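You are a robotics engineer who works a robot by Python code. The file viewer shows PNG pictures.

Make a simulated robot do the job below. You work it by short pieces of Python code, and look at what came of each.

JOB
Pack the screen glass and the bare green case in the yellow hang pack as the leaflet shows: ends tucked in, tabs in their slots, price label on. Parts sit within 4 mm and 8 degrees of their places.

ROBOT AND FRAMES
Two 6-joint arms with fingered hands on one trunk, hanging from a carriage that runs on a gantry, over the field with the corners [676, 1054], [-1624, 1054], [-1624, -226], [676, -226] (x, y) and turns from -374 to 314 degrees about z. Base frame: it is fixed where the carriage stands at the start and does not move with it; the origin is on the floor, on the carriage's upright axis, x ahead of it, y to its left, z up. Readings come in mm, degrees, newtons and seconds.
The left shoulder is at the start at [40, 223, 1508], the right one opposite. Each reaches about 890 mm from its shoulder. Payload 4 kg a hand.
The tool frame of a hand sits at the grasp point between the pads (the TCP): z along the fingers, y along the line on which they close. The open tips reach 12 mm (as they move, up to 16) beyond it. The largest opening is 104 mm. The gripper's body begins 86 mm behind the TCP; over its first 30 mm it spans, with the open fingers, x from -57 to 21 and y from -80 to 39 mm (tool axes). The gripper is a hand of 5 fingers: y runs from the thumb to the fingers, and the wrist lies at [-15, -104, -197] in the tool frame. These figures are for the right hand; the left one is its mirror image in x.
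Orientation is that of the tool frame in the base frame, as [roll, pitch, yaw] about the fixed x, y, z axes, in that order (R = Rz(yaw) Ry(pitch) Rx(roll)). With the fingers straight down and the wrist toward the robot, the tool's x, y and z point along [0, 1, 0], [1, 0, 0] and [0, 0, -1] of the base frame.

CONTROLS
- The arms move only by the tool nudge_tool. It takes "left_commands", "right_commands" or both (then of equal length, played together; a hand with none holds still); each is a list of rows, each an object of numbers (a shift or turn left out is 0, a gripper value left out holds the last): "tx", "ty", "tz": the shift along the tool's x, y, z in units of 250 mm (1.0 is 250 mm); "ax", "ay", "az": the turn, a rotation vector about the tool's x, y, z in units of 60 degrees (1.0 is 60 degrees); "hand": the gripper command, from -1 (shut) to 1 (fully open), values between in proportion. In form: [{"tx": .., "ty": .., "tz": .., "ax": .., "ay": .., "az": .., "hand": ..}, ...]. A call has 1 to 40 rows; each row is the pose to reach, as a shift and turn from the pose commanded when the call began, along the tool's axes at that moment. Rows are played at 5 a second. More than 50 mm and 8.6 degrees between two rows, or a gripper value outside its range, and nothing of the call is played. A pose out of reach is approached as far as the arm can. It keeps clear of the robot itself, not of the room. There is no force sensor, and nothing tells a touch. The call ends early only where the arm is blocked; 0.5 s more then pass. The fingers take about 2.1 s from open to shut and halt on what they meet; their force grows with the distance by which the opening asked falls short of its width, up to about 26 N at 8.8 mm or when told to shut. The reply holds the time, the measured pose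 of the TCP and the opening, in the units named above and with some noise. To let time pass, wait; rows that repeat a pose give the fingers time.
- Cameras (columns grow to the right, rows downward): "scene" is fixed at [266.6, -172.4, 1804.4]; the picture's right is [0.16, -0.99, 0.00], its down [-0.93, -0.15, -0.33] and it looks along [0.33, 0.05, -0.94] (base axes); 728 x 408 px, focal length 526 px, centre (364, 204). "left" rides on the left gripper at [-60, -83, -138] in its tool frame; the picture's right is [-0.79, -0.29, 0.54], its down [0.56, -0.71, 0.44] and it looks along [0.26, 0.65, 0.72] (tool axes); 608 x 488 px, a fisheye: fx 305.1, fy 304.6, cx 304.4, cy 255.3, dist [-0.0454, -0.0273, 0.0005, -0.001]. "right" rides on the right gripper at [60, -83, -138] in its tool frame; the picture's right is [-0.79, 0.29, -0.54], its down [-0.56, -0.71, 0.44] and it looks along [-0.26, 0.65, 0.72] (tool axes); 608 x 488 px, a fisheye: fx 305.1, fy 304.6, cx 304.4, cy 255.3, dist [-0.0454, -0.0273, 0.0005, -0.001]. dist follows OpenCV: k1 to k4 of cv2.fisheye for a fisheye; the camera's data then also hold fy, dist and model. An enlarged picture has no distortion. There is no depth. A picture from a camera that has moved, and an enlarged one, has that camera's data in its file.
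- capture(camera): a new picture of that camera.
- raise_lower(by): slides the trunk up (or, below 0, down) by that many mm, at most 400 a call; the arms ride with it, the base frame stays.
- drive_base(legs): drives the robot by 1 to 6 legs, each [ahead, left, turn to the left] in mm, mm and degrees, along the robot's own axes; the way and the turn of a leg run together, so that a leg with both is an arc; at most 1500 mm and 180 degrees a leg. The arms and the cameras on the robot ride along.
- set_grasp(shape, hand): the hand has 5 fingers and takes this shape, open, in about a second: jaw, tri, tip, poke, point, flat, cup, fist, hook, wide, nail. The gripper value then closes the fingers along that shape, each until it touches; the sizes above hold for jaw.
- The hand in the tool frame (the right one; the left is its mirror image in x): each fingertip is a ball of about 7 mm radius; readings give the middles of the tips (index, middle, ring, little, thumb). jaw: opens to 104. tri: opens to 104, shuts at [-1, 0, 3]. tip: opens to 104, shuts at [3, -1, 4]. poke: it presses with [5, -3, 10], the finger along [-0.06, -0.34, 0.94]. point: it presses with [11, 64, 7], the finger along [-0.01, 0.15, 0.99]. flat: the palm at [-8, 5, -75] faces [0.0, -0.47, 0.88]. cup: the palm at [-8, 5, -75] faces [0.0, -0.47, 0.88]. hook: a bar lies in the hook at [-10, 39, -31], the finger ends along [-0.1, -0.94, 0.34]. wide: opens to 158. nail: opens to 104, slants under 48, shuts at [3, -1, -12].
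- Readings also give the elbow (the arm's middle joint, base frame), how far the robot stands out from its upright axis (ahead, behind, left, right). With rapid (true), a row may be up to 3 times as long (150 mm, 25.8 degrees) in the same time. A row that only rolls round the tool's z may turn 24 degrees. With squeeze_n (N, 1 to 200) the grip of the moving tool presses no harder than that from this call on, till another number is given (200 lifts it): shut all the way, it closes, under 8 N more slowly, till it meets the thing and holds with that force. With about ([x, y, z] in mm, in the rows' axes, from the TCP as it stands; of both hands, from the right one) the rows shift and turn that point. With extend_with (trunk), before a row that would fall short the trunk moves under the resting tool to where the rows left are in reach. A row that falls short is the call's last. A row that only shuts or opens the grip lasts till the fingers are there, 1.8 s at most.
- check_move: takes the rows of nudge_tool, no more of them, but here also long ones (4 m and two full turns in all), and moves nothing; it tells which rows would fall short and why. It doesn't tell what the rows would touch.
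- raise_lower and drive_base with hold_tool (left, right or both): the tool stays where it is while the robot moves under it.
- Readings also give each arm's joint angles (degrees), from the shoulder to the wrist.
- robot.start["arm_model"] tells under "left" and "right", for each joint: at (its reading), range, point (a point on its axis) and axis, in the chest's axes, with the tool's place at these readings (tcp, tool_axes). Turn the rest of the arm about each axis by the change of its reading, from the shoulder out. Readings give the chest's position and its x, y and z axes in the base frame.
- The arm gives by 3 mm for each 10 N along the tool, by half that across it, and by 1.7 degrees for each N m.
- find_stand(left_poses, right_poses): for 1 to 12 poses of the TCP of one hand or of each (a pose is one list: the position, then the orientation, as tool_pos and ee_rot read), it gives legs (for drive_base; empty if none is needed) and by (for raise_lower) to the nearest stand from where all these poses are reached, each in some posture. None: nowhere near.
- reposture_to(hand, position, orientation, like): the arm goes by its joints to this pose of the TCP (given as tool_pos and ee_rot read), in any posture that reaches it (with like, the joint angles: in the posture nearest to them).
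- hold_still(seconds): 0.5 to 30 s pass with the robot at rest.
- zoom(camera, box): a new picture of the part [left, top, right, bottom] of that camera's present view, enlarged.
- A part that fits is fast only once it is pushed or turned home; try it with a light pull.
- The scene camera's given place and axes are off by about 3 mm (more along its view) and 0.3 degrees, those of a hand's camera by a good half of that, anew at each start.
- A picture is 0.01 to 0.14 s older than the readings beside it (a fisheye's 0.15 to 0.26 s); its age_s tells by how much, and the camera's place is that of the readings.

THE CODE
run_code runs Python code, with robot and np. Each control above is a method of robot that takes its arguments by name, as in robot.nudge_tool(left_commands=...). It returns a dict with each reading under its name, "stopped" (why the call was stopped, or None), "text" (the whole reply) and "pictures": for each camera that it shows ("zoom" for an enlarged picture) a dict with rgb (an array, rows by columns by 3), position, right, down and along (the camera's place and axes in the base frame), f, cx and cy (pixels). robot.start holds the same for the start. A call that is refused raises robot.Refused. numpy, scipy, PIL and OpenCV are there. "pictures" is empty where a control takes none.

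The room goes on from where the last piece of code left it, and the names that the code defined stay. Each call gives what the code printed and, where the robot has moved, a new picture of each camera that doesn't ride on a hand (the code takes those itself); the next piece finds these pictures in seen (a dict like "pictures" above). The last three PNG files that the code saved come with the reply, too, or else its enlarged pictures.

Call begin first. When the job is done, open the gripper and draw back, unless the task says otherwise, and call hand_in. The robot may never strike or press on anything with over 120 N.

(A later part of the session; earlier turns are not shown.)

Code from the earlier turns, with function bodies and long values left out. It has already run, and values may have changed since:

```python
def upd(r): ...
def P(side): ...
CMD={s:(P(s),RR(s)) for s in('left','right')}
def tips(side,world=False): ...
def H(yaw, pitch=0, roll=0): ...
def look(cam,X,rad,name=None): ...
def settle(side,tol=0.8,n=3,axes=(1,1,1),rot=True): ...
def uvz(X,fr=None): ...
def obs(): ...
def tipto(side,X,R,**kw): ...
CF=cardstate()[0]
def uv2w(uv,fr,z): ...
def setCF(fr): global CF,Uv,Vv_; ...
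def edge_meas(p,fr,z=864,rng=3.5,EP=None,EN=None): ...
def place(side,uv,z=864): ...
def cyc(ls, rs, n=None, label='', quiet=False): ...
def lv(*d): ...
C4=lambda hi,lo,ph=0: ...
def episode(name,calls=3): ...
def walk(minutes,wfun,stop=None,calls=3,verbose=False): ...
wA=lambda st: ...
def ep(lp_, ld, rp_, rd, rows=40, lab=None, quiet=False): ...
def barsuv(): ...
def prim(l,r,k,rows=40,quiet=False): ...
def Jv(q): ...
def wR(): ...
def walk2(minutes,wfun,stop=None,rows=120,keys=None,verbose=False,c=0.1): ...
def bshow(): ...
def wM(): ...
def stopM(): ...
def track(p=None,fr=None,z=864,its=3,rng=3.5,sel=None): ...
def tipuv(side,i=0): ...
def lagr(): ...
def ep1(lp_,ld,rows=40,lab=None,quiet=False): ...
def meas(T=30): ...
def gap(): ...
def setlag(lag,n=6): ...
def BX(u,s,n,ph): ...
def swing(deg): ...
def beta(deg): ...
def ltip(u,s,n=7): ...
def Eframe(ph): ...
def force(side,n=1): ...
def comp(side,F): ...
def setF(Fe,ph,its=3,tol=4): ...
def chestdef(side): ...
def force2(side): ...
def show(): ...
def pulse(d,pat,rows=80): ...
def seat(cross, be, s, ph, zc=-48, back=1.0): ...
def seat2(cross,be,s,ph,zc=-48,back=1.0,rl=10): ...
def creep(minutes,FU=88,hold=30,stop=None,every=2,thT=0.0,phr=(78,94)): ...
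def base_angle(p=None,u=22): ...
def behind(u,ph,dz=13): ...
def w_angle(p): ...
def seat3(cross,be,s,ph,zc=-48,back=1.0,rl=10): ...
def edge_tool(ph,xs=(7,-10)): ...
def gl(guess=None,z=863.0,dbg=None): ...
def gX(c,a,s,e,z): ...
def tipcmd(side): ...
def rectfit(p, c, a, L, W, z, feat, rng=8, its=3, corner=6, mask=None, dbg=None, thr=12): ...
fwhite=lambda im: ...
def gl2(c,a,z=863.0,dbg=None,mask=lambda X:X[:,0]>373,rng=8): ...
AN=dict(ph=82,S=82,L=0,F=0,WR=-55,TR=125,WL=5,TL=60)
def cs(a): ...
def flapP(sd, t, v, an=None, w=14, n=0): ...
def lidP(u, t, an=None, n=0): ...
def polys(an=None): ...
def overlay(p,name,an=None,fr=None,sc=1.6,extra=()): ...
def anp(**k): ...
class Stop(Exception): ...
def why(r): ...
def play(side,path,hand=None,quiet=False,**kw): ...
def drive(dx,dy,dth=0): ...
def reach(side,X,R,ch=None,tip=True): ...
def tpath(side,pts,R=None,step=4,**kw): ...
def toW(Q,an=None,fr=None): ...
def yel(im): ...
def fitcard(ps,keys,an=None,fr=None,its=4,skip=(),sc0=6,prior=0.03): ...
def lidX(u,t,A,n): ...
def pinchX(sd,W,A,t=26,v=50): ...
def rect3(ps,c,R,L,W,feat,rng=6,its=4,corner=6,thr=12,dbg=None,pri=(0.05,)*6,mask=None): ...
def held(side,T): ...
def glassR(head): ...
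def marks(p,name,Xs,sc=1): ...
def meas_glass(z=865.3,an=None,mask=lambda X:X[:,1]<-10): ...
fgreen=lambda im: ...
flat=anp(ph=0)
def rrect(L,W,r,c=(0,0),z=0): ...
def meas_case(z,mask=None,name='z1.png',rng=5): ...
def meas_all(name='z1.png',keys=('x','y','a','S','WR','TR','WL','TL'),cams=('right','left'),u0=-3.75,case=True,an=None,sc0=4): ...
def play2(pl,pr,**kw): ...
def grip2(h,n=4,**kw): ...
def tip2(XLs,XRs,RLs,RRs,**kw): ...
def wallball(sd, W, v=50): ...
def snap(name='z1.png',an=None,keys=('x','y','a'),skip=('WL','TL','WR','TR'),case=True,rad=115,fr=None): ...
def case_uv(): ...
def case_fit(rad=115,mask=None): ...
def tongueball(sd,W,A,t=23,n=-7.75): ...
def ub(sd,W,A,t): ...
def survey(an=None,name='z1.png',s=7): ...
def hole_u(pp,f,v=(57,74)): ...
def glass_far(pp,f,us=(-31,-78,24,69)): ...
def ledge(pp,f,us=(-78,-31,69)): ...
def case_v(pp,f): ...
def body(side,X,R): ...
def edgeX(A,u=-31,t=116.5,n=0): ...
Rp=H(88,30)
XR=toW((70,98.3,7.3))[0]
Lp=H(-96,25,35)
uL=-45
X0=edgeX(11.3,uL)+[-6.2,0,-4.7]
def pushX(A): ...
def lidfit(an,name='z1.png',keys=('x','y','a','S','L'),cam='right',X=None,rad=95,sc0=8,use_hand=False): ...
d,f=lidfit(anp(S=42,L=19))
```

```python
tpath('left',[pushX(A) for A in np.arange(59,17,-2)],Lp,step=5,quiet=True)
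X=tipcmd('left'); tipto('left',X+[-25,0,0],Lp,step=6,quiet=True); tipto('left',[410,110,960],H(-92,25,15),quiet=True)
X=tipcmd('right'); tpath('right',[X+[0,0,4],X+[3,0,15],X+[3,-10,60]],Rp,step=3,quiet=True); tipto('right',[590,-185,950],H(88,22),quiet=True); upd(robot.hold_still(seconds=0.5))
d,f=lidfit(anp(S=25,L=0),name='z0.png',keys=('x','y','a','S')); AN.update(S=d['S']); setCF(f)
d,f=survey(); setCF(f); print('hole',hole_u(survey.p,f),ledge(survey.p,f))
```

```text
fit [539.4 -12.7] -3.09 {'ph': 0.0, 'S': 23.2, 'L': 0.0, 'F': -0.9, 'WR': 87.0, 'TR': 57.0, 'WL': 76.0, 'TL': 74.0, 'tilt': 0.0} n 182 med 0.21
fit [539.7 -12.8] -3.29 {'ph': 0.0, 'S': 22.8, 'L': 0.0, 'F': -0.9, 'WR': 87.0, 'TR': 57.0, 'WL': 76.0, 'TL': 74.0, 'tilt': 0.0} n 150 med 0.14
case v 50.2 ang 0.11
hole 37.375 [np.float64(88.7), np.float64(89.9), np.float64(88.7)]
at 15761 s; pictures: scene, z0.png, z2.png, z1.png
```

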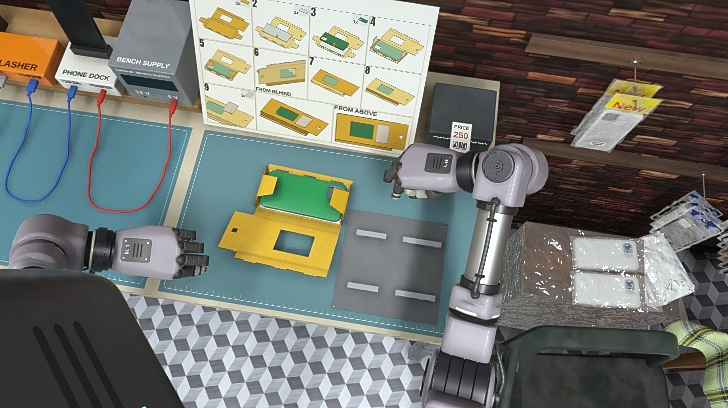

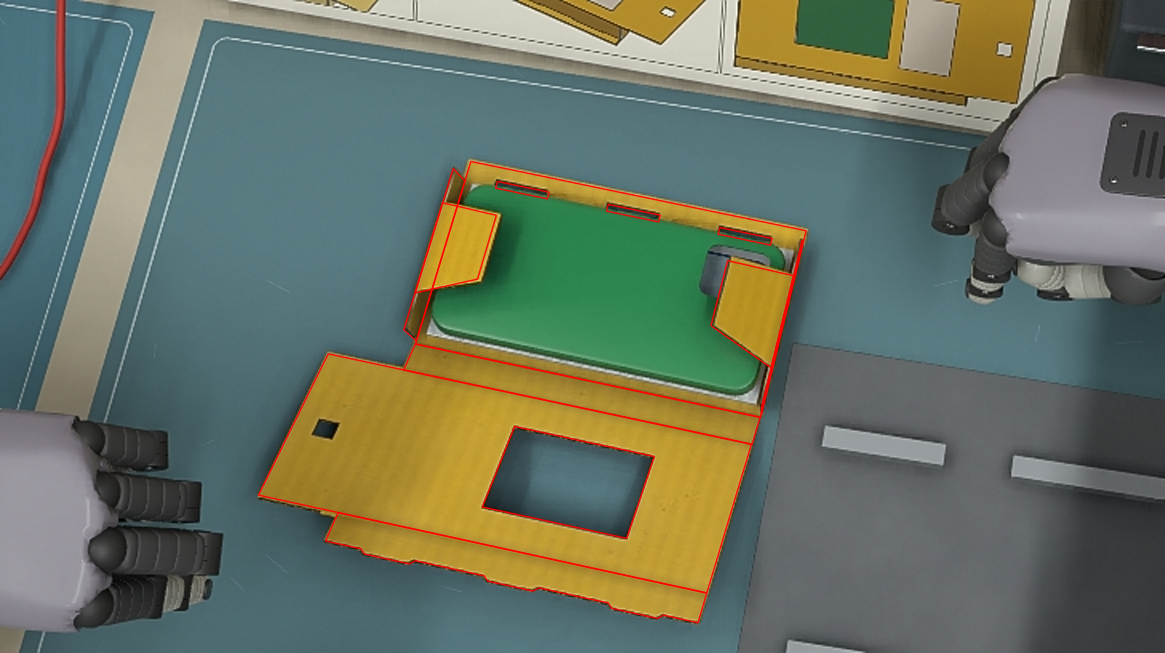

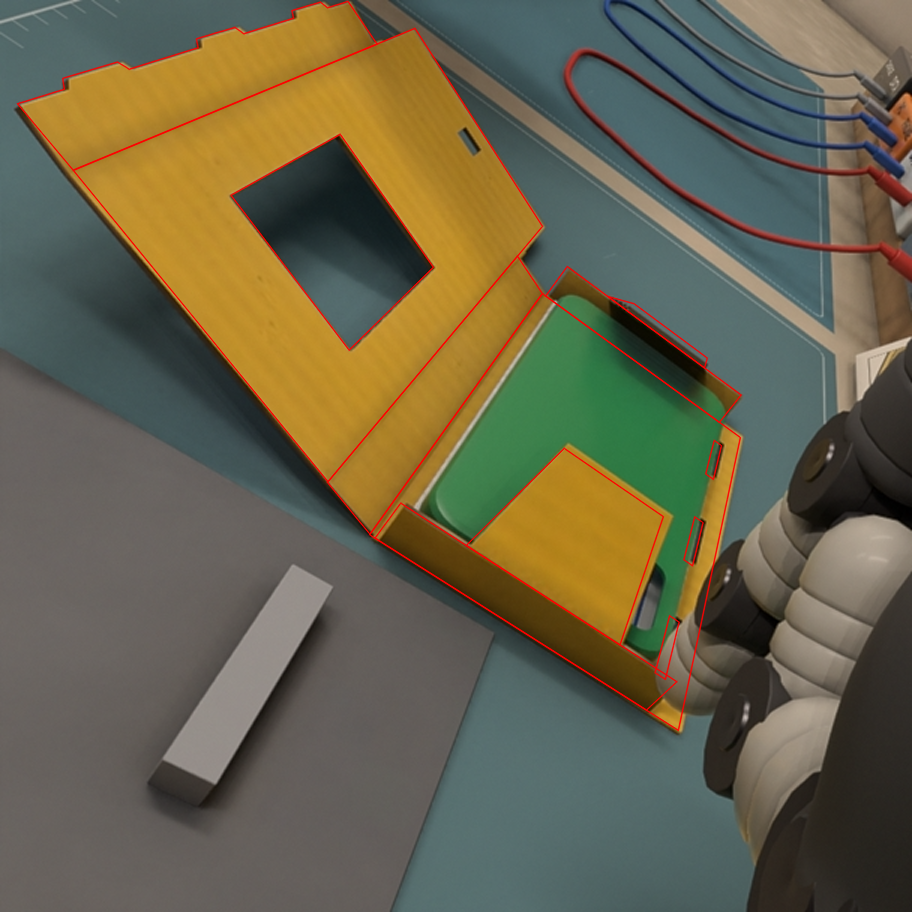

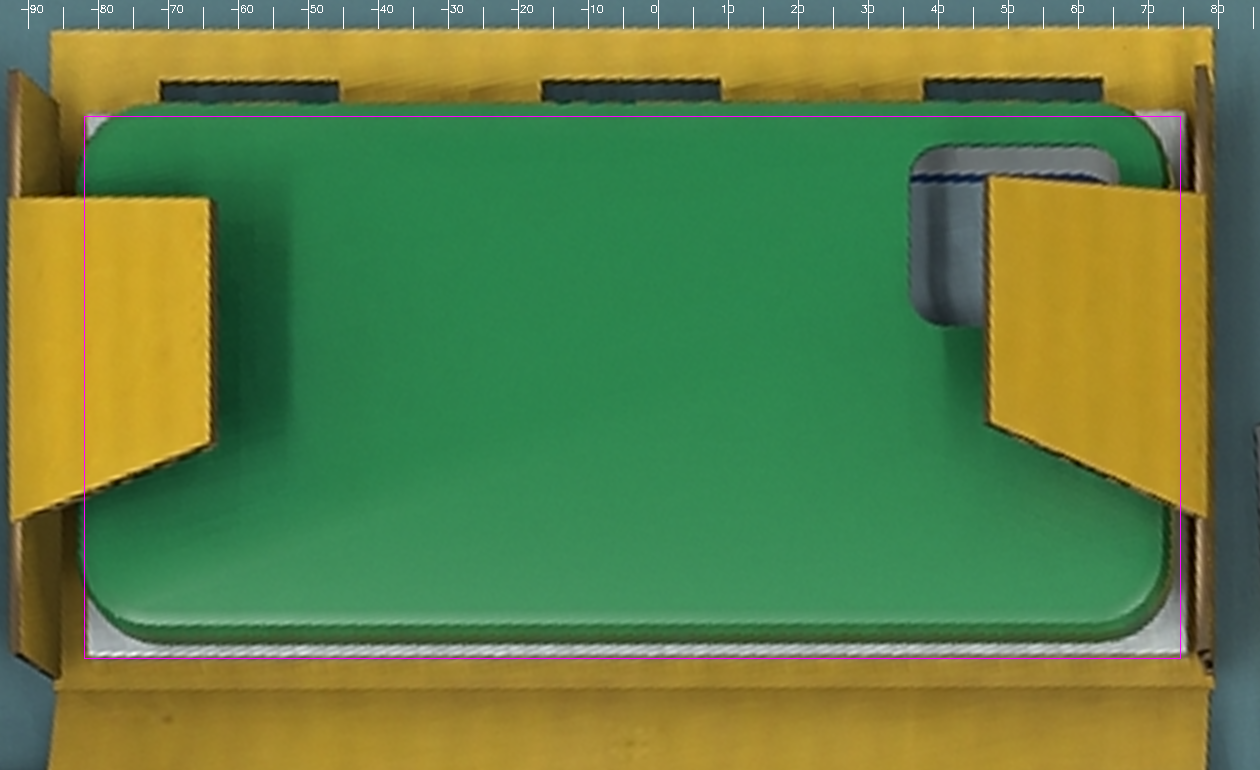

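```python
AN.update(S=22.8)
Rp=H(86,26); XR=toW((28,70,0))[0]; XR[2]=881.5; print(reach('right',XR,Rp))
tipto('right',XR+[0,-30,70],Rp,quiet=True); tipto('right',XR+[0,0,15],Rp,step=12,quiet=True); settle('right'); tipto('right',XR+[0,0,3],Rp,step=3,quiet=True); settle('right'); tipto('right',XR+[0,0,-1.5],Rp,step=1.2,quiet=True)
print(uvz(tips('right',True)[0]),force('right',2))
Lp=H(-98,25,35)
def edgeX(A,u=-31,t=116.5,n=0,L=None):
    if L is None: L=min(4,max(0,0.15*(A-23)))
    return toW(lidP(u,t,anp(S=A-L,L=L,F=0),n))[0]
def pushX(A):
    w=np.clip((A-23)/35,0,1)
    return (1-w)*(edgeX(A,uL)+[-5.5,0,-8])+w*edgeX(A,uL,108,-7.75)
X0=pushX(22.8)
tipto('left',X0+[-22,10,15],Lp,quiet=True); tipto('left',X0+[-12,0,-2],Lp,step=8,quiet=True); settle('left')
tpath('left',[pushX(A) for A in np.arange(23,76,2)],Lp,step=5,quiet=True); upd(robot.hold_still(seconds=0.5))
print(uvz(tips('right',True)[0]),uvz(tips('left',True)[0]))
pp=look('scene',toW((-10,25,30),flat)[0],150); overlay(pp,'z1.png',anp(S=71,L=4))
q=look('right',toW((70,12,25))[0],45); overlay(q,'z2.png',anp(S=71,L=4),sc=1.5)
```

```text
([34, -7, 0, 67, 57, -90, -78], 0.0)
[ 27.3  71.  881.4] [-6.8 -3.7 -4.6]
[ 26.6  70.7 882.5] [-46.4 -30.9 960.2]
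at 15781 s; pictures: scene, z1.png, z2.png
```

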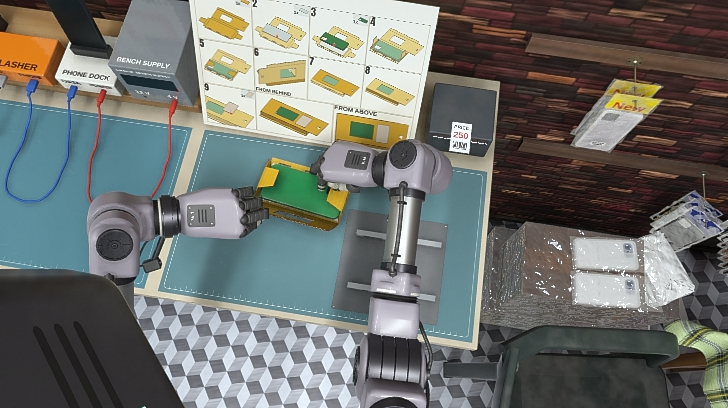

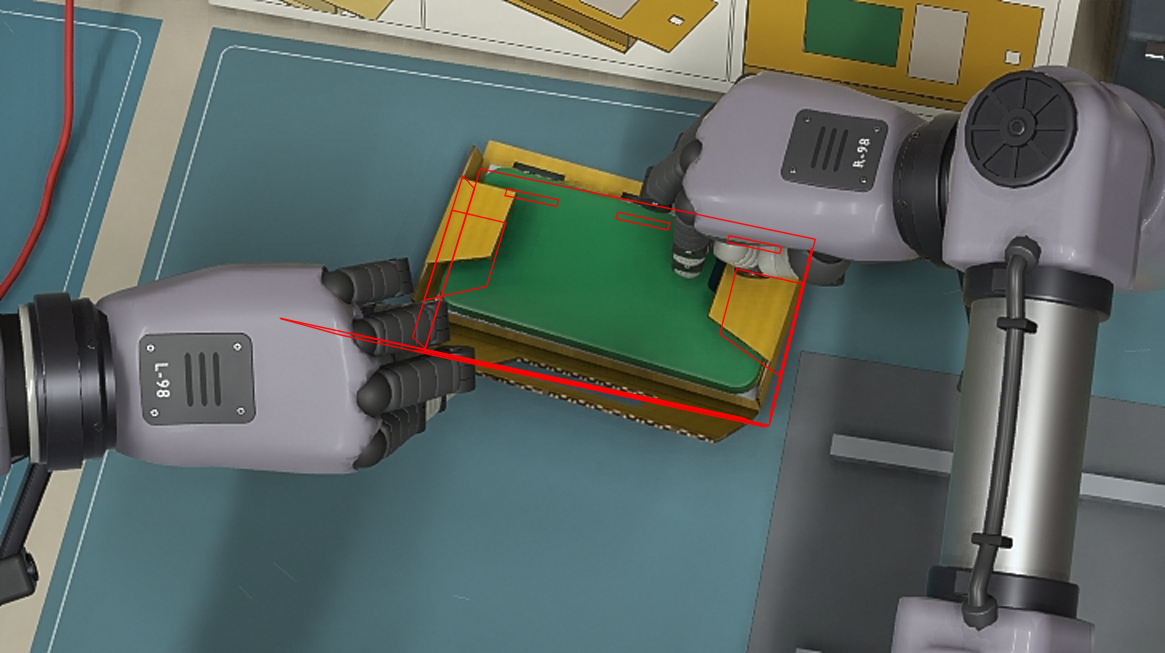

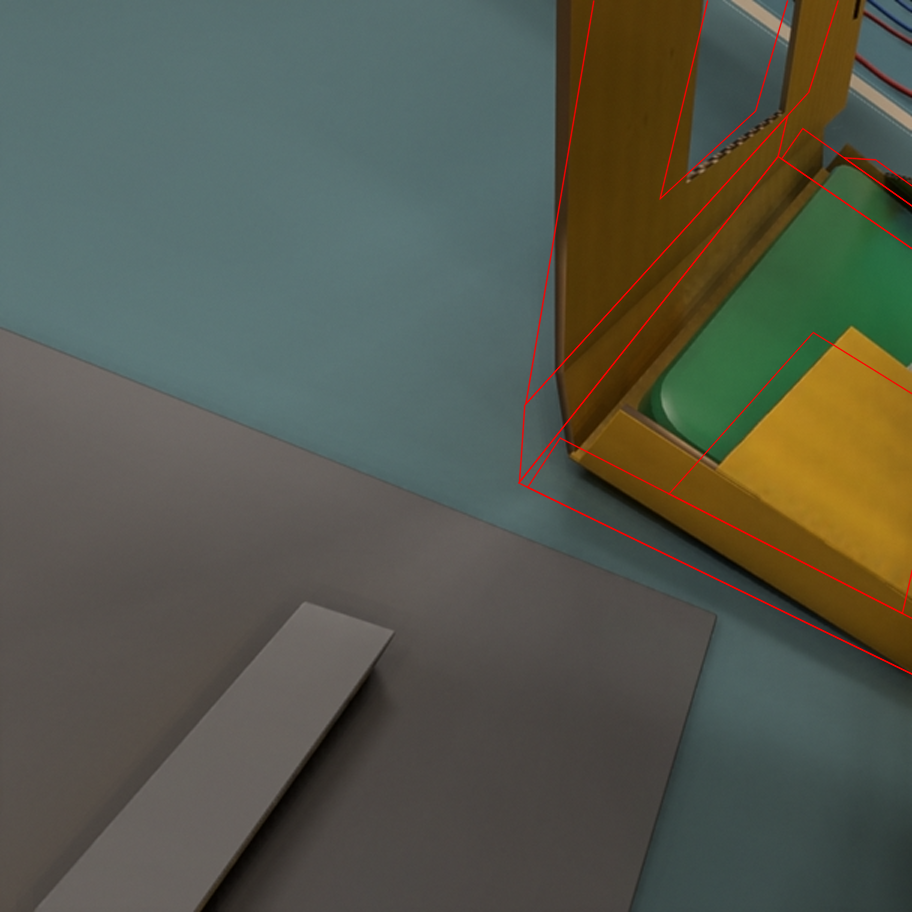

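```python
d,f=fitcard([pp,q],['x','y','a','S','L'],an=anp(S=62,L=6),fr=((546,-5),-9),skip=('WL','TL','TR'),sc0=8,its=5)
overlay(pp,'z1.png',d,f); overlay(q,'z2.png',d,f,sc=1.5)
print(uvz(tips('right',True)[0],f),uvz(tips('left',True)[0],f),force('right'))
```

```text
fit [549.3  -7.2] -7.12 {'ph': 0.0, 'S': 65.5, 'L': 1.9, 'F': -0.9, 'WR': 87.0, 'TR': 57.0, 'WL': 76.0, 'TL': 74.0, 'tilt': 0.0} n 168 med 0.35
[ 28.6  63.5 882.5] [-37.4 -42.7 960.2] [-5.5 -9.  -9.6]
at 15781 s; pictures: z1.png, z2.png
```

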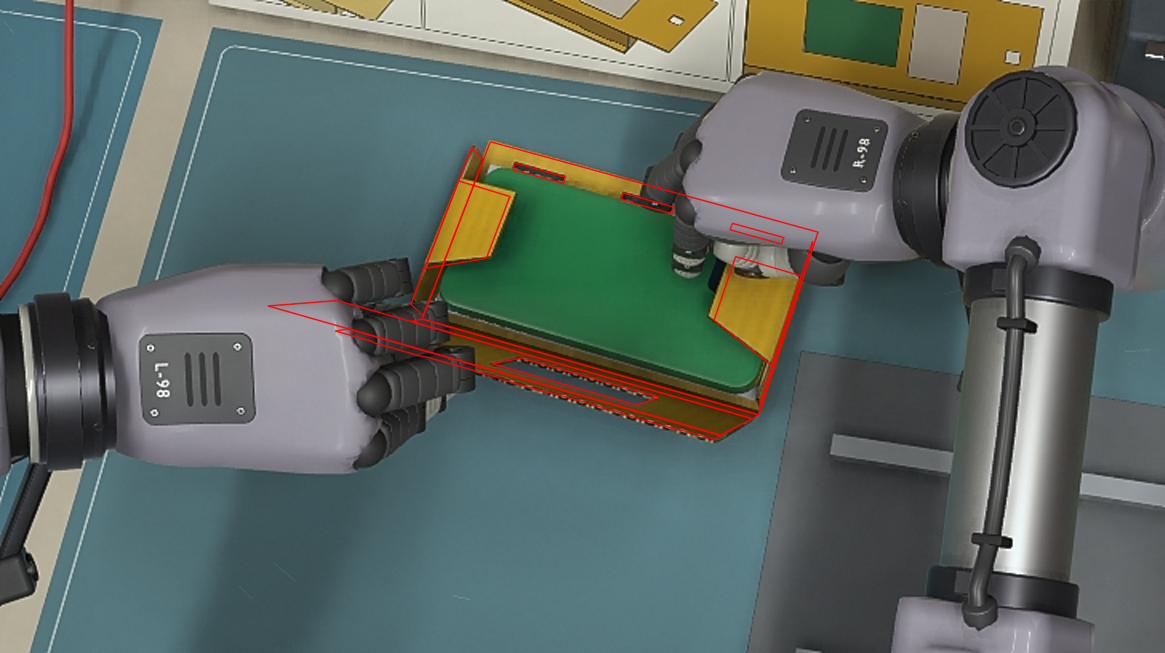

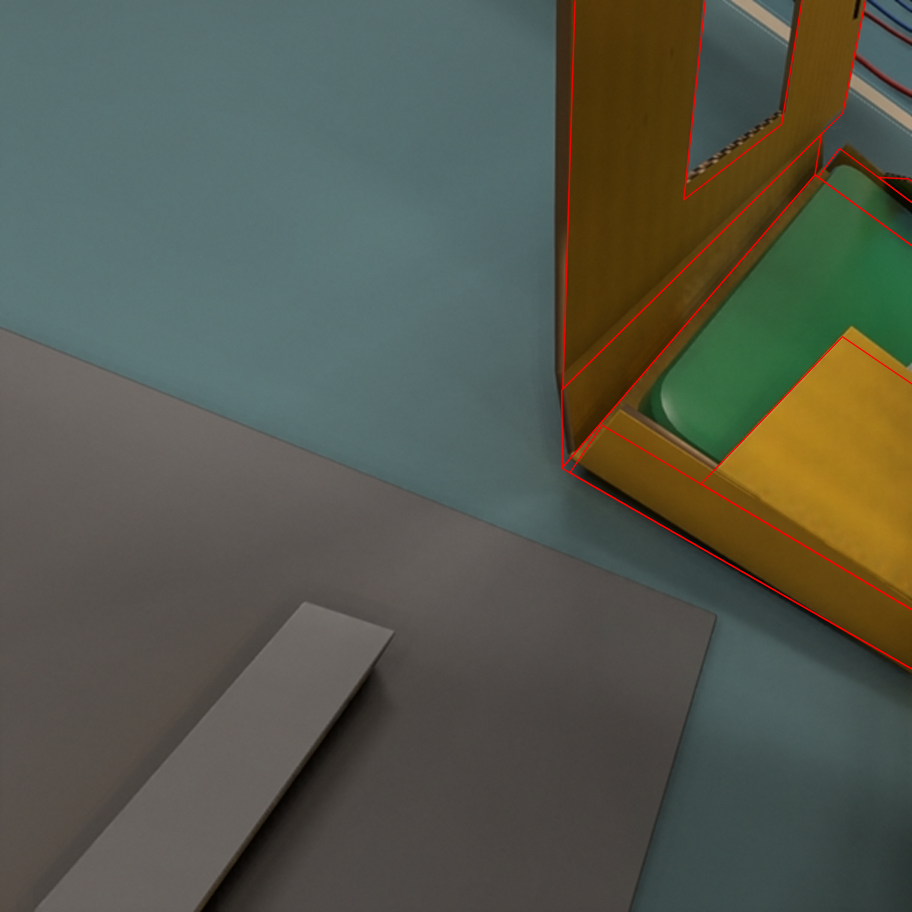

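```python
setCF(f); uL=-38
tpath('left',[pushX(A) for A in np.arange(66,33,-3)],Lp,step=5,quiet=True)
X=tipcmd('left'); tipto('left',X+[-25,0,0],Lp,step=6,quiet=True); tipto('left',[420,110,970],H(-92,25,15),quiet=True)
X=tipcmd('right'); tpath('right',[X+[0,0,6],X+[0,0,20],X+[0,-10,60]],Rp,step=3,quiet=True); tipto('right',[590,-185,950],H(88,22),quiet=True); upd(robot.hold_still(seconds=0.5))
d,f=lidfit(anp(S=42,L=0),name='z0.png',keys=('x','y','a','S')); AN.update(S=d['S']); setCF(f)
d,f=survey(); setCF(f); print('hole',hole_u(survey.p,f),ledge(survey.p,f))
```

```text
fit [554.7  -6.3] -9.53 {'ph': 0.0, 'S': 27.7, 'L': 0.0, 'F': -0.9, 'WR': 87.0, 'TR': 57.0, 'WL': 76.0, 'TL': 74.0, 'tilt': 0.0} n 182 med 0.21
fit [554.8  -6.5] -9.78 {'ph': 0.0, 'S': 27.3, 'L': 0.0, 'F': -0.9, 'WR': 87.0, 'TR': 57.0, 'WL': 76.0, 'TL': 74.0, 'tilt': 0.0} n 147 med 0.15
case v 48.7 ang -0.14
hole 38.25 [np.float64(88.7), np.float64(88.3), np.float64(88.6)]
at 15794 s; pictures: scene, z0.png, z2.png, z1.png
```

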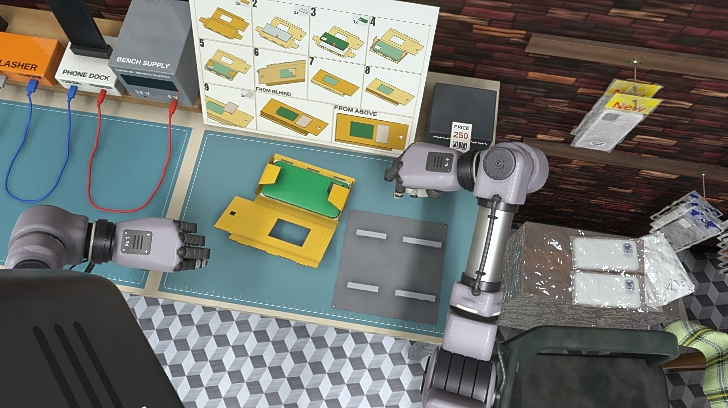

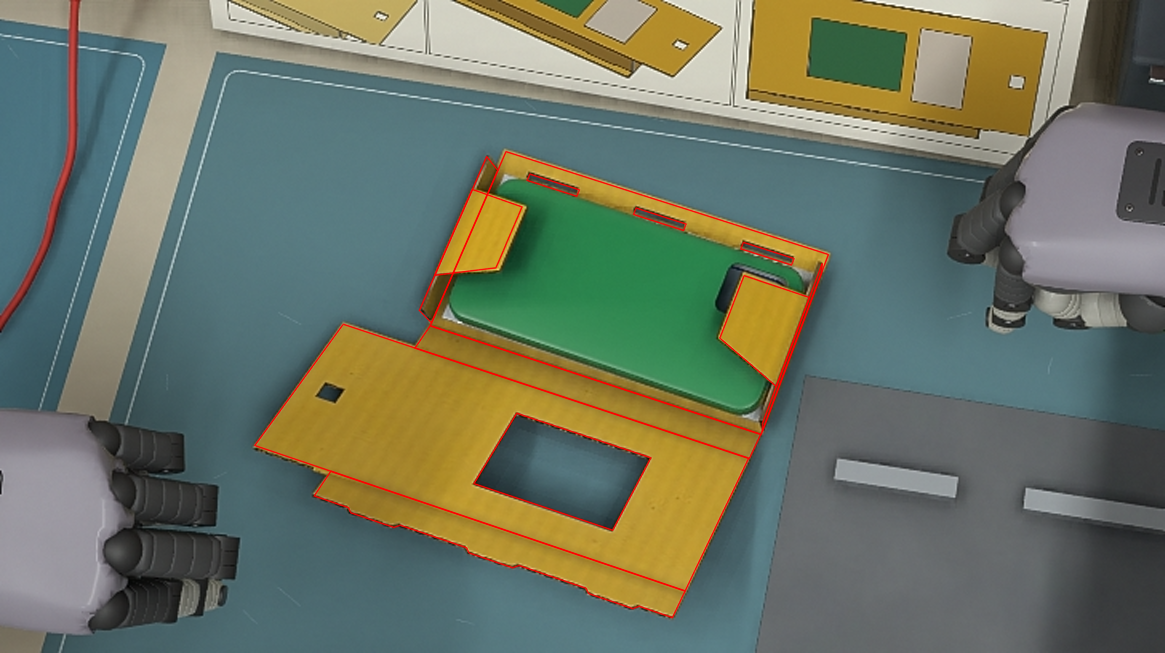

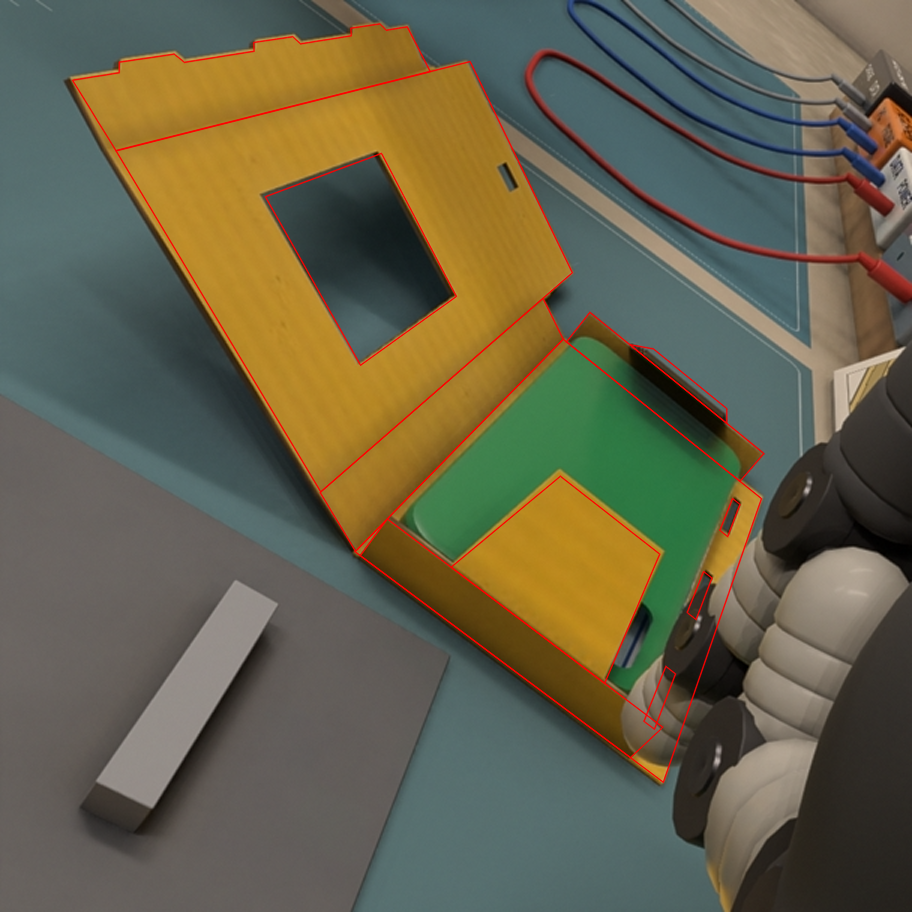

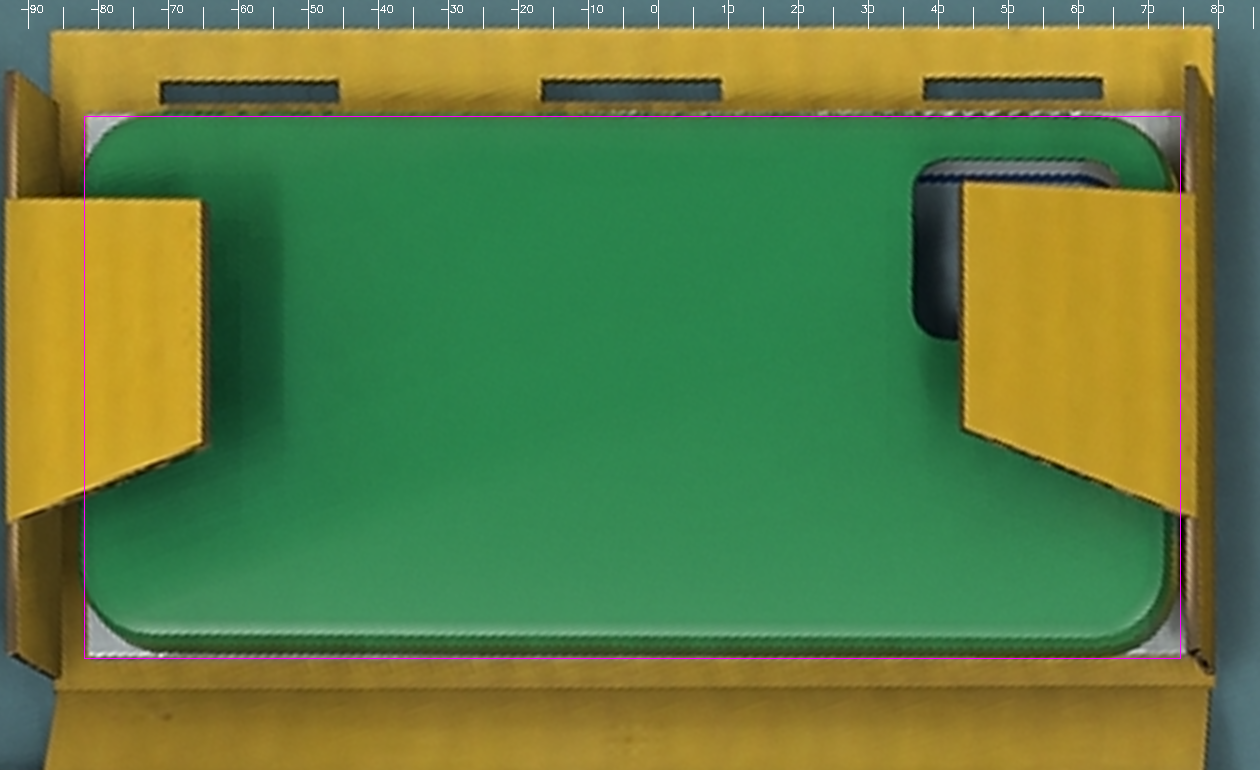

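```python
Lp=H(-92,30)
Xw=toW(lidP(-18,82,anp(),0))[0]; print(Xw,reach('left',Xw,Lp),reach('left',Xw+[-55,0,0],Lp))
Xs=Xw+[15,-2,-4]
tipto('left',Xs+[0,30,60],Lp,quiet=True); tipto('left',Xs+[0,0,20],Lp,step=12,quiet=True); settle('left'); tipto('left',Xs,Lp,step=4,quiet=True)
tipto('left',Xs+[-34,0,0],Lp,step=2,quiet=True); upd(robot.hold_still(seconds=0.5))
pp=look('scene',toW((-10,0,20),flat)[0],150); d,f=fitcard([pp],['x','y','a','S'],fr=((CF[0][0]-24,CF[0][1]),CF[1]+2),skip=('WL','TL','WR','TR'),sc0=8); overlay(pp,'z1.png',d,f)
```

```text
[493.2  22.4 899.6] ([14, 0, 0, 99, 69, -100, -69], 0.0) ([5, 0, 0, 111, 69, -101, -66], 0.0)
fit [540.1  -4.8] -6.76 {'ph': 0.0, 'S': 19.9, 'L': 0.0, 'F': -0.9, 'WR': 87.0, 'TR': 57.0, 'WL': 76.0, 'TL': 74.0, 'tilt': 0.0} n 145 med 0.23
at 15805 s; pictures: scene, z1.png
```

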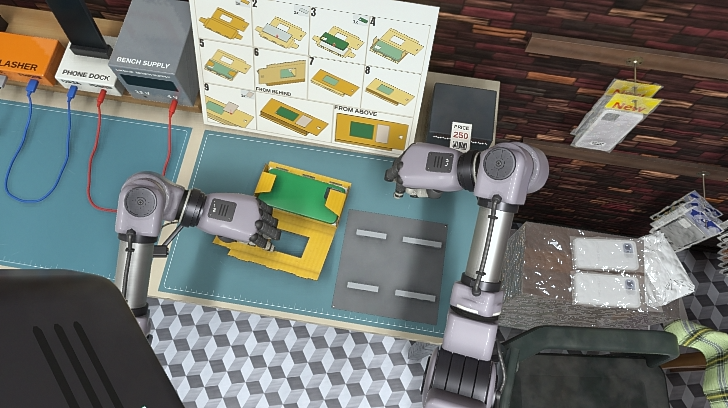

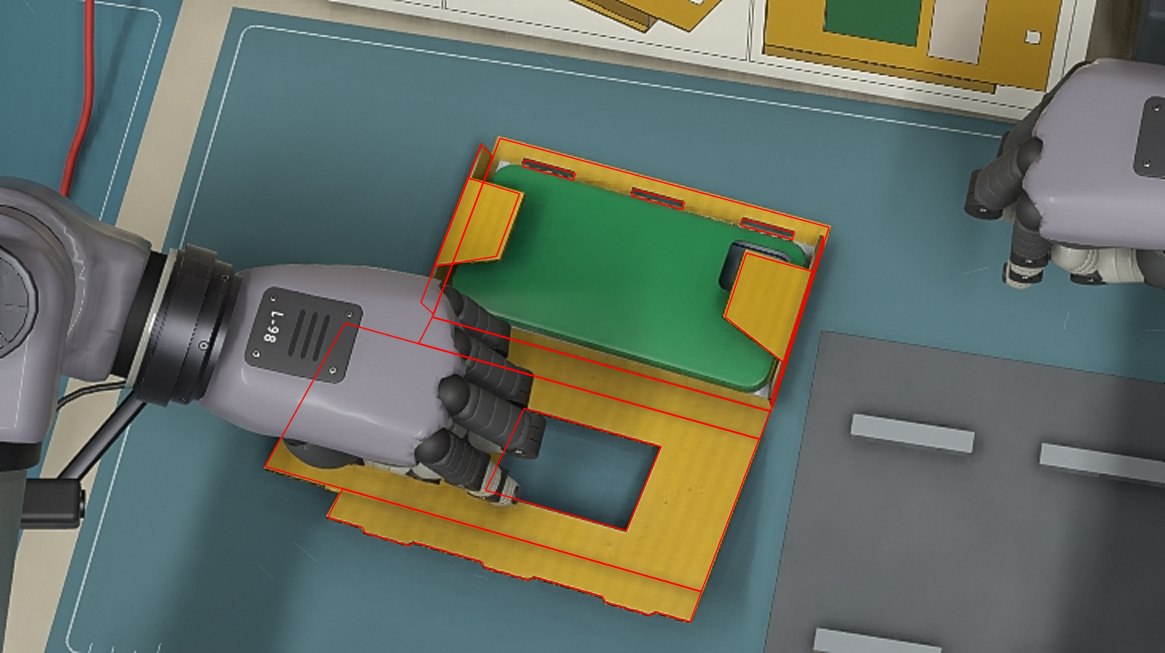

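```python
setCF(f)
X=tipcmd('left'); Xw=toW(lidP(-17,82,anp(S=20),0))[0]; print(X,Xw)
tpath('left',[X+[16,-2,0],[Xw[0]+19,Xw[1],882],[Xw[0]+7-38,Xw[1],882]],Lp,step=2,quiet=True); upd(robot.hold_still(seconds=0.5))
X=tipcmd('left'); tpath('left',[X+[20,-3,0],X+[22,-3,35],X+[10,20,80]],Lp,step=4,quiet=True); tipto('left',[420,130,970],H(-92,25,15),quiet=True); upd(robot.hold_still(seconds=0.5))
pp=look('scene',toW((-10,-30,20),flat)[0],150); d,f=fitcard([pp],['x','y','a','S'],fr=((CF[0][0]-35,CF[0][1]),CF[1]+3),skip=('WL','TL','WR','TR'),sc0=8); overlay(pp,'z0.png',d,f); setCF(f); AN.update(S=d['S'])
d,f=survey(); setCF(f); print('hole',hole_u(survey.p,f),ledge(survey.p,f))
```

```text
[474.2  20.4 895.6] [472.6  20.3 889.5]
fit [504.3   0.5] -1.49 {'ph': 0.0, 'S': 18.1, 'L': 0.0, 'F': -0.9, 'WR': 87.0, 'TR': 57.0, 'WL': 76.0, 'TL': 74.0, 'tilt': 0.0} n 182 med 0.2
fit [504.4   0.3] -1.76 {'ph': 0.0, 'S': 18.0, 'L': 0.0, 'F': -0.9, 'WR': 87.0, 'TR': 57.0, 'WL': 76.0, 'TL': 74.0, 'tilt': 0.0} n 140 med 0.14
case v 50.0 ang -0.43
hole 38.625 [np.float64(90.4), np.float64(89.7), np.float64(89.4)]
at 15822 s; pictures: scene, z0.png, z1.png
```

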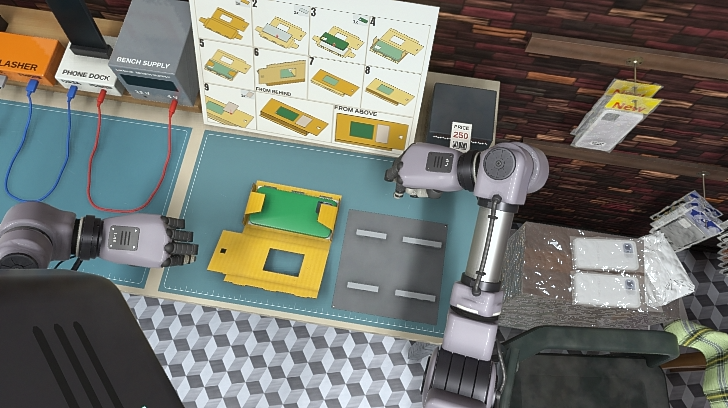

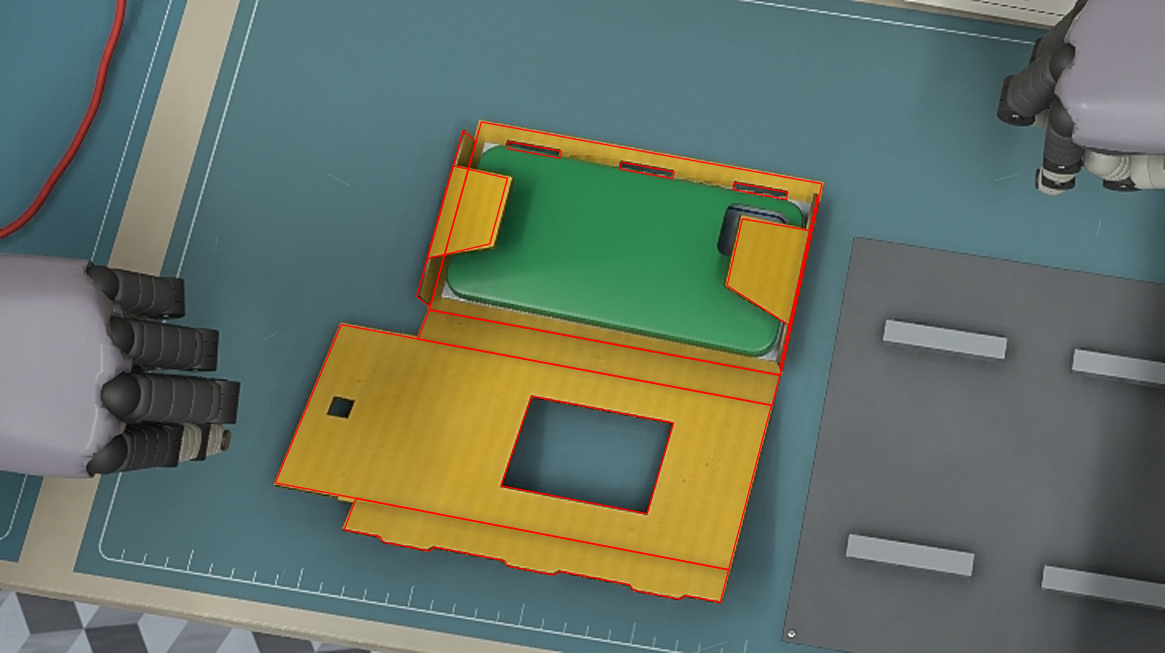

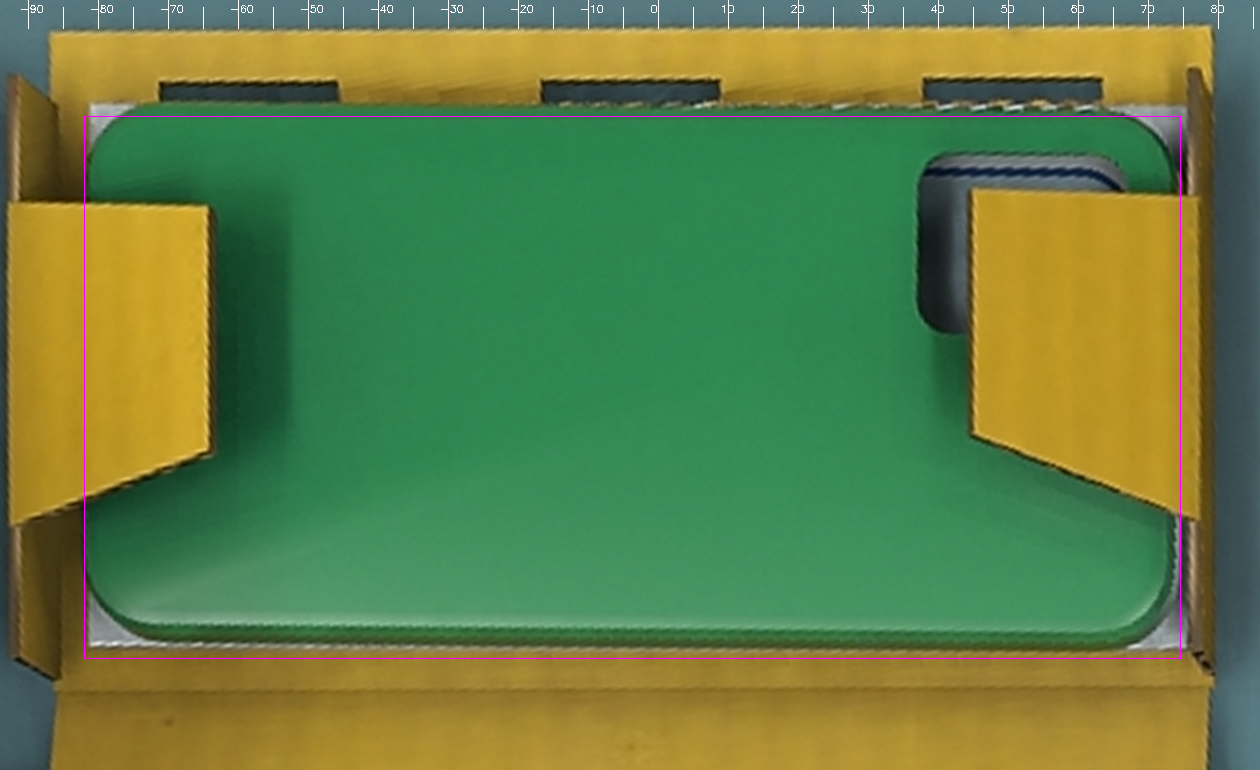

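```python
Lp=H(-90,32); Rp=H(87,22)
XL=toW(lidP(-16,35,anp(),0))[0]+[-8,0,0]; XR=toW((-8,100.5,7.3))[0]; print(XL,reach('left',XL,Lp),reach('right',XR,Rp))
if reach('right',XR,Rp)[0][1]<-10: Rp=H(87,32); print(reach('right',XR,Rp))
tipto('left',XL+[-5,20,75],Lp,quiet=True); tipto('left',XL+[-5,0,15],Lp,step=12,quiet=True); settle('left'); tipto('left',XL+[-5,0,0],Lp,step=4,quiet=True); tipto('left',XL+[0,0,0],Lp,step=1.5,quiet=True); settle('left')
tipto('right',XR+[0,-30,75],Rp,quiet=True); tipto('right',XR+[1,0,15],Rp,step=12,quiet=True); settle('right'); tipto('right',XR+[1,0,4],Rp,step=3,quiet=True); settle('right'); tipto('right',XR,Rp,step=1.5,quiet=True)
X=tipcmd('right')
for k in range(10):
    X=X+[-(1.5 if k==0 else 0.8),0,0]; tipto('right',X,Rp,step=0.7,quiet=True)
    pp=look('scene',toW((-4,50,8),flat)[0],100); L=ledge(pp,CF,(-79,73)); print(k,uvz(X).round(1),uvz(tips('right',True)[0]),L)
    if np.mean(L)<89.0: break
X=tipcmd('right'); tpath('right',[X+[1,0,3],X+[4,0,12],X+[4,-10,60]],Rp,step=3,quiet=True); tipto('right',[570,-175,950],H(88,25),quiet=True)
X=tipcmd('left'); tpath('left',[X+[-5,-3,2],X+[-7,-3,25],X+[-7,20,75]],Lp,step=4,quiet=True); tipto('left',[420,130,970],H(-92,25,15),quiet=True); upd(robot.hold_still(seconds=0.5))
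d,f=survey(); setCF(f); AN.update(S=d['S']); print('hole',hole_u(survey.p,f),ledge(survey.p,f))
```

```text
[470.7  17.1 872.4] ([9, 0, 0, 100, 70, -96, -72], 0.0) ([35, -14, 0, 62, 47, -87, -78], 0.0)
([35, -10, 0, 59, 60, -85, -83], 0.0)
0 [ -8.   99.  868.8] [ -7.3 100.9 868.8] [np.float64(90.4), np.float64(89.3)]
1 [ -7.9  98.2 868.8] [ -7.6 101.6 868.7] [np.float64(90.4), np.float64(89.3)]
2 [ -7.9  97.4 868.8] [ -8.1  99.9 870.3] [np.float64(90.4), np.float64(89.3)]
3 [ -7.9  96.6 868.8] [ -8.9  96.8 868.6] [np.float64(90.4), np.float64(89.3)]
4 [ -7.9  95.8 868.8] [ -7.1  97.8 868.6] [np.float64(90.4), np.float64(89.3)]
5 [ -7.8  95.  868.8] [ -6.8  96.8 867.5] [np.float64(89.7), np.float64(88.7)]
6 [ -7.8  94.2 868.8] [ -7.8  95.5 868.9] [np.float64(88.2), np.float64(88.2)]
fit [504.    0.3] -1.72 {'ph': 0.0, 'S': 18.5, 'L': 0.0, 'F': -0.9, 'WR': 87.0, 'TR': 57.0, 'WL': 76.0, 'TL': 74.0, 'tilt': 0.0} n 140 med 0.17
case v 48.1 ang -0.15
hole 38.25 [np.float64(88.0), np.float64(87.5), np.float64(87.9)]
at 15854 s; pictures: scene, z1.png
```

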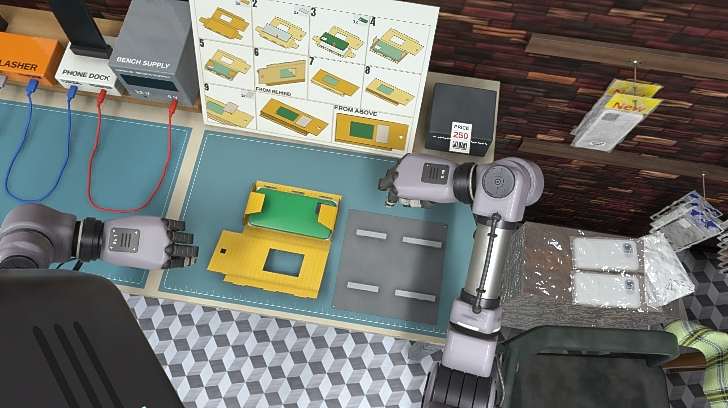

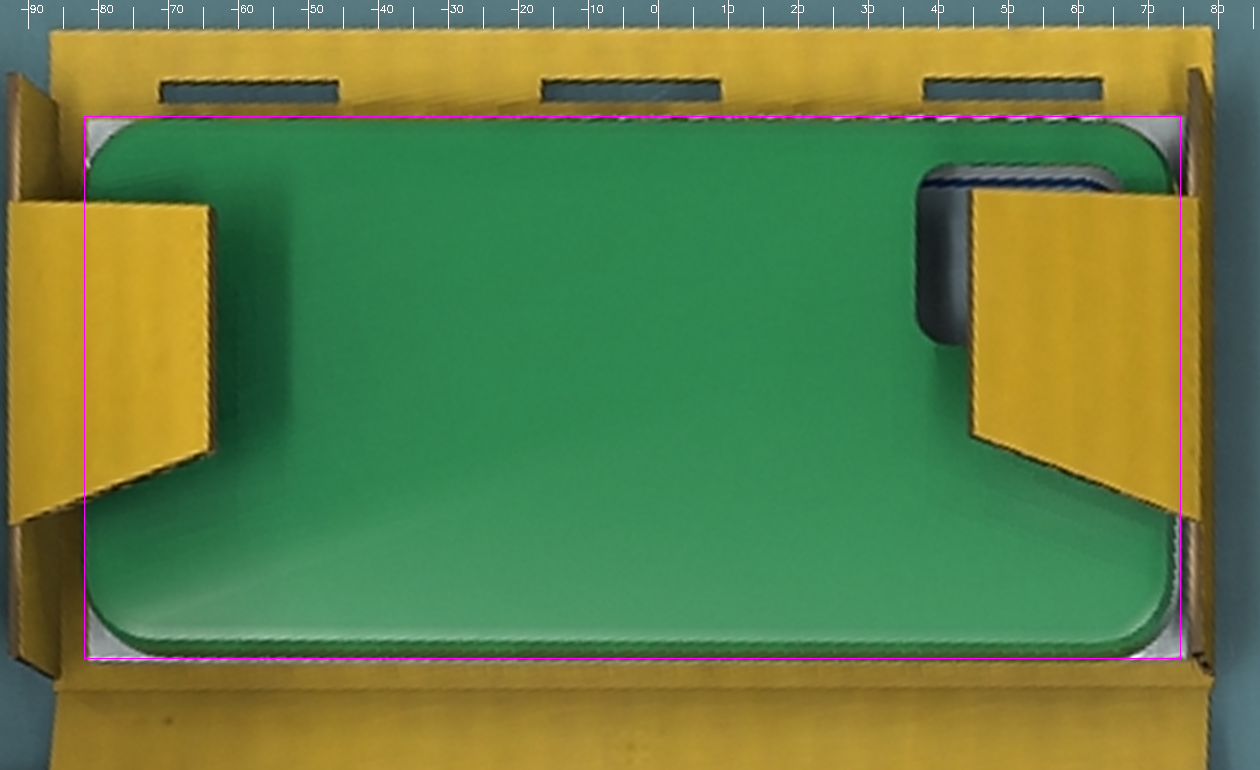

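```python
drive(-10,-8)
Rp=H(87,39); XR=toW((62,60,0))[0]; XR[2]=881; Lp=H(-104,27,33); uL=-4
print(reach('right',XR,Rp),[reach('left',pushX(A),Lp) for A in (18.5,60,100,140,178)])
def pushX(A,t=108):
    w=np.clip((A-18.5)/35,0,1)
    return (1-w)*(edgeX(A,uL,118.7)+[-5.5,0,-8])+w*edgeX(A,uL,t,-7.75)
def edgeX(A,u=-31,t=116.5,n=0,L=None):
    if L is None: L=max(min(11,max(0,0.3*(A-19))),A-95)
    return toW(lidP(u,t,anp(S=A-L,L=L,F=0),n))[0]
T0=toW(flapP('R',17,60,anp(),n=-13))[0]
tipto('right',T0+[0,-20,30],Rp,quiet=True); tipto('right',T0,Rp,step=8,quiet=True); settle('right')
tpath('right',[XR+[0,0,6],XR+[0,0,2]],Rp,step=2,quiet=True); settle('right',axes=(1,1,0))
for z in (881,880,879,878,877):
    tipto('right',[XR[0],XR[1],z],Rp,step=1,quiet=True); print(z,uvz(tips('right',True)[0]),(P('right')-CMD['right'][0]).round(1),tips('right')[0])
look('right',toW((70,40,15))[0],45,'z2.png');
```

```text
['robot x, y, heading: [35.0, -33.1, -1.0]', 'chest position: [32.7, -32.3, 1305.5]'] []
left pos [412.9 123.1 972.7] rot [154.2 -13.5   4.5] w 0.1 err [0. 0. 0.] J [ -5.7  33.6   0.  132.1  86.3 -74.7 -61.2] t 15854.9
right pos [ 569.9 -184.7  952.9] rot [154.8   0.1 177.8] w 0.2 err [0. 0. 0.] J [  30.2   10.1    0.    86.    74.4 -101.8  -66.4] t 15854.9
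([27, -1, 0, 72, 75, -90, -81], 0.0) [([-13, -3, 0, 126, 64, -86, -95], 0.0), ([-2, -3, 0, 126, 64, -91, -85], 0.0), ([11, -3, 0, 115, 64, -91, -83], 0.0), ([20, -2, 0, 96, 65, -86, -92], 0.0), ([25, -1, 0, 77, 67, -80, -104], 0.0)]
881 [ 62.3  60.2 882.7] [ 0.3 -0.2  1.7] [ 4.9 -0.4  2.6]
880 [ 63.2  59.5 881.9] [-0.4 -1.1  1.9] [ 4.9 -0.4  2.6]
879 [ 62.4  60.2 880.5] [ 0.3 -0.3  1.5] [ 4.9 -0.4  2.6]
878 [ 59.8  60.6 880.2] [ 0.8 -0.1  2. ] [5.1 1.6 4. ]
877 [ 61.1  60.  879.4] [0.2 0.3 2.5] [5.  0.1 3.1]
at 15864 s; pictures: scene, z2.png
```

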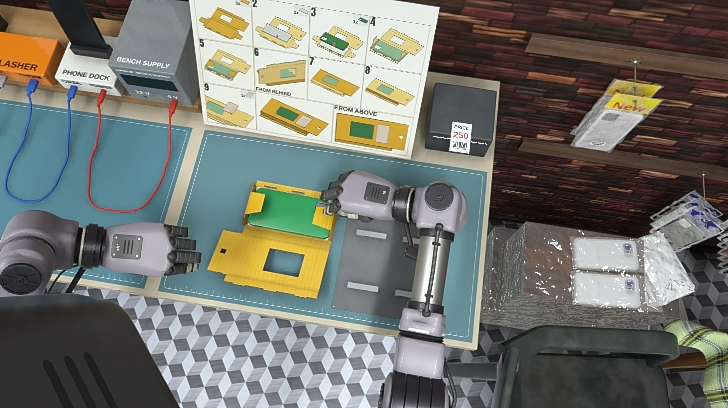

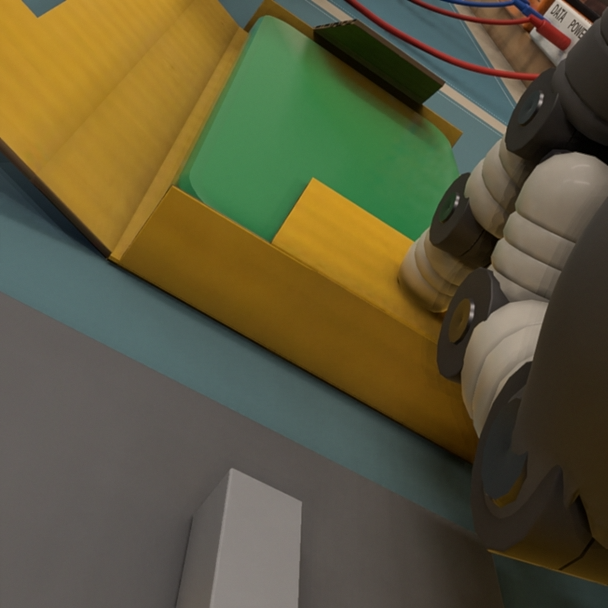

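```python
for z in (876,875.3):
    tipto('right',[XR[0],XR[1],z],Rp,step=1,quiet=True); print(z,uvz(tips('right',True)[0]),(P('right')-CMD['right'][0]).round(1),tips('right')[0])
X0=pushX(18.5)
tipto('left',X0+[-22,10,25],Lp,quiet=True); tipto('left',X0+[-12,0,-2],Lp,step=8,quiet=True); settle('left')
tpath('left',[pushX(A) for A in np.arange(18.5,86,2.5)],Lp,step=6,quiet=True)
print(uvz(tips('right',True)[0]),uvz(tips('left',True)[0]))
upd(robot.hold_still(seconds=0.5))
pp=look('scene',toW((-10,25,30),flat)[0],150); q=look('right',toW((70,15,30))[0],55)
d,f=fitcard([pp,q],['x','y','a','S','L'],an=anp(S=73,L=11,WR=110,TR=70),skip=('WL','TL','TR','WR'),sc0=5,its=4)
overlay(pp,'z1.png',d,f); overlay(q,'z2.png',d,f,sc=1.5)
```

```text
876 [ 61.1  60.1 879.1] [0.3 0.3 3.2] [5.  0.1 3.1]
875.3 [ 60.7  61.6 880.7] [1.3 0.3 5.4] [4.5 0.4 3.3]
[ 60.7  60.  880. ] [ -3.5 -16.9 967.8]
fit [503.8   0.6] -1.59 {'ph': 0.0, 'S': 74.9, 'L': 6.9, 'F': -0.9, 'WR': 110.0, 'TR': 70.0, 'WL': 76.0, 'TL': 74.0, 'tilt': 0.0} n 69 med 0.19
at 15876 s; pictures: scene, z1.png, z2.png
```

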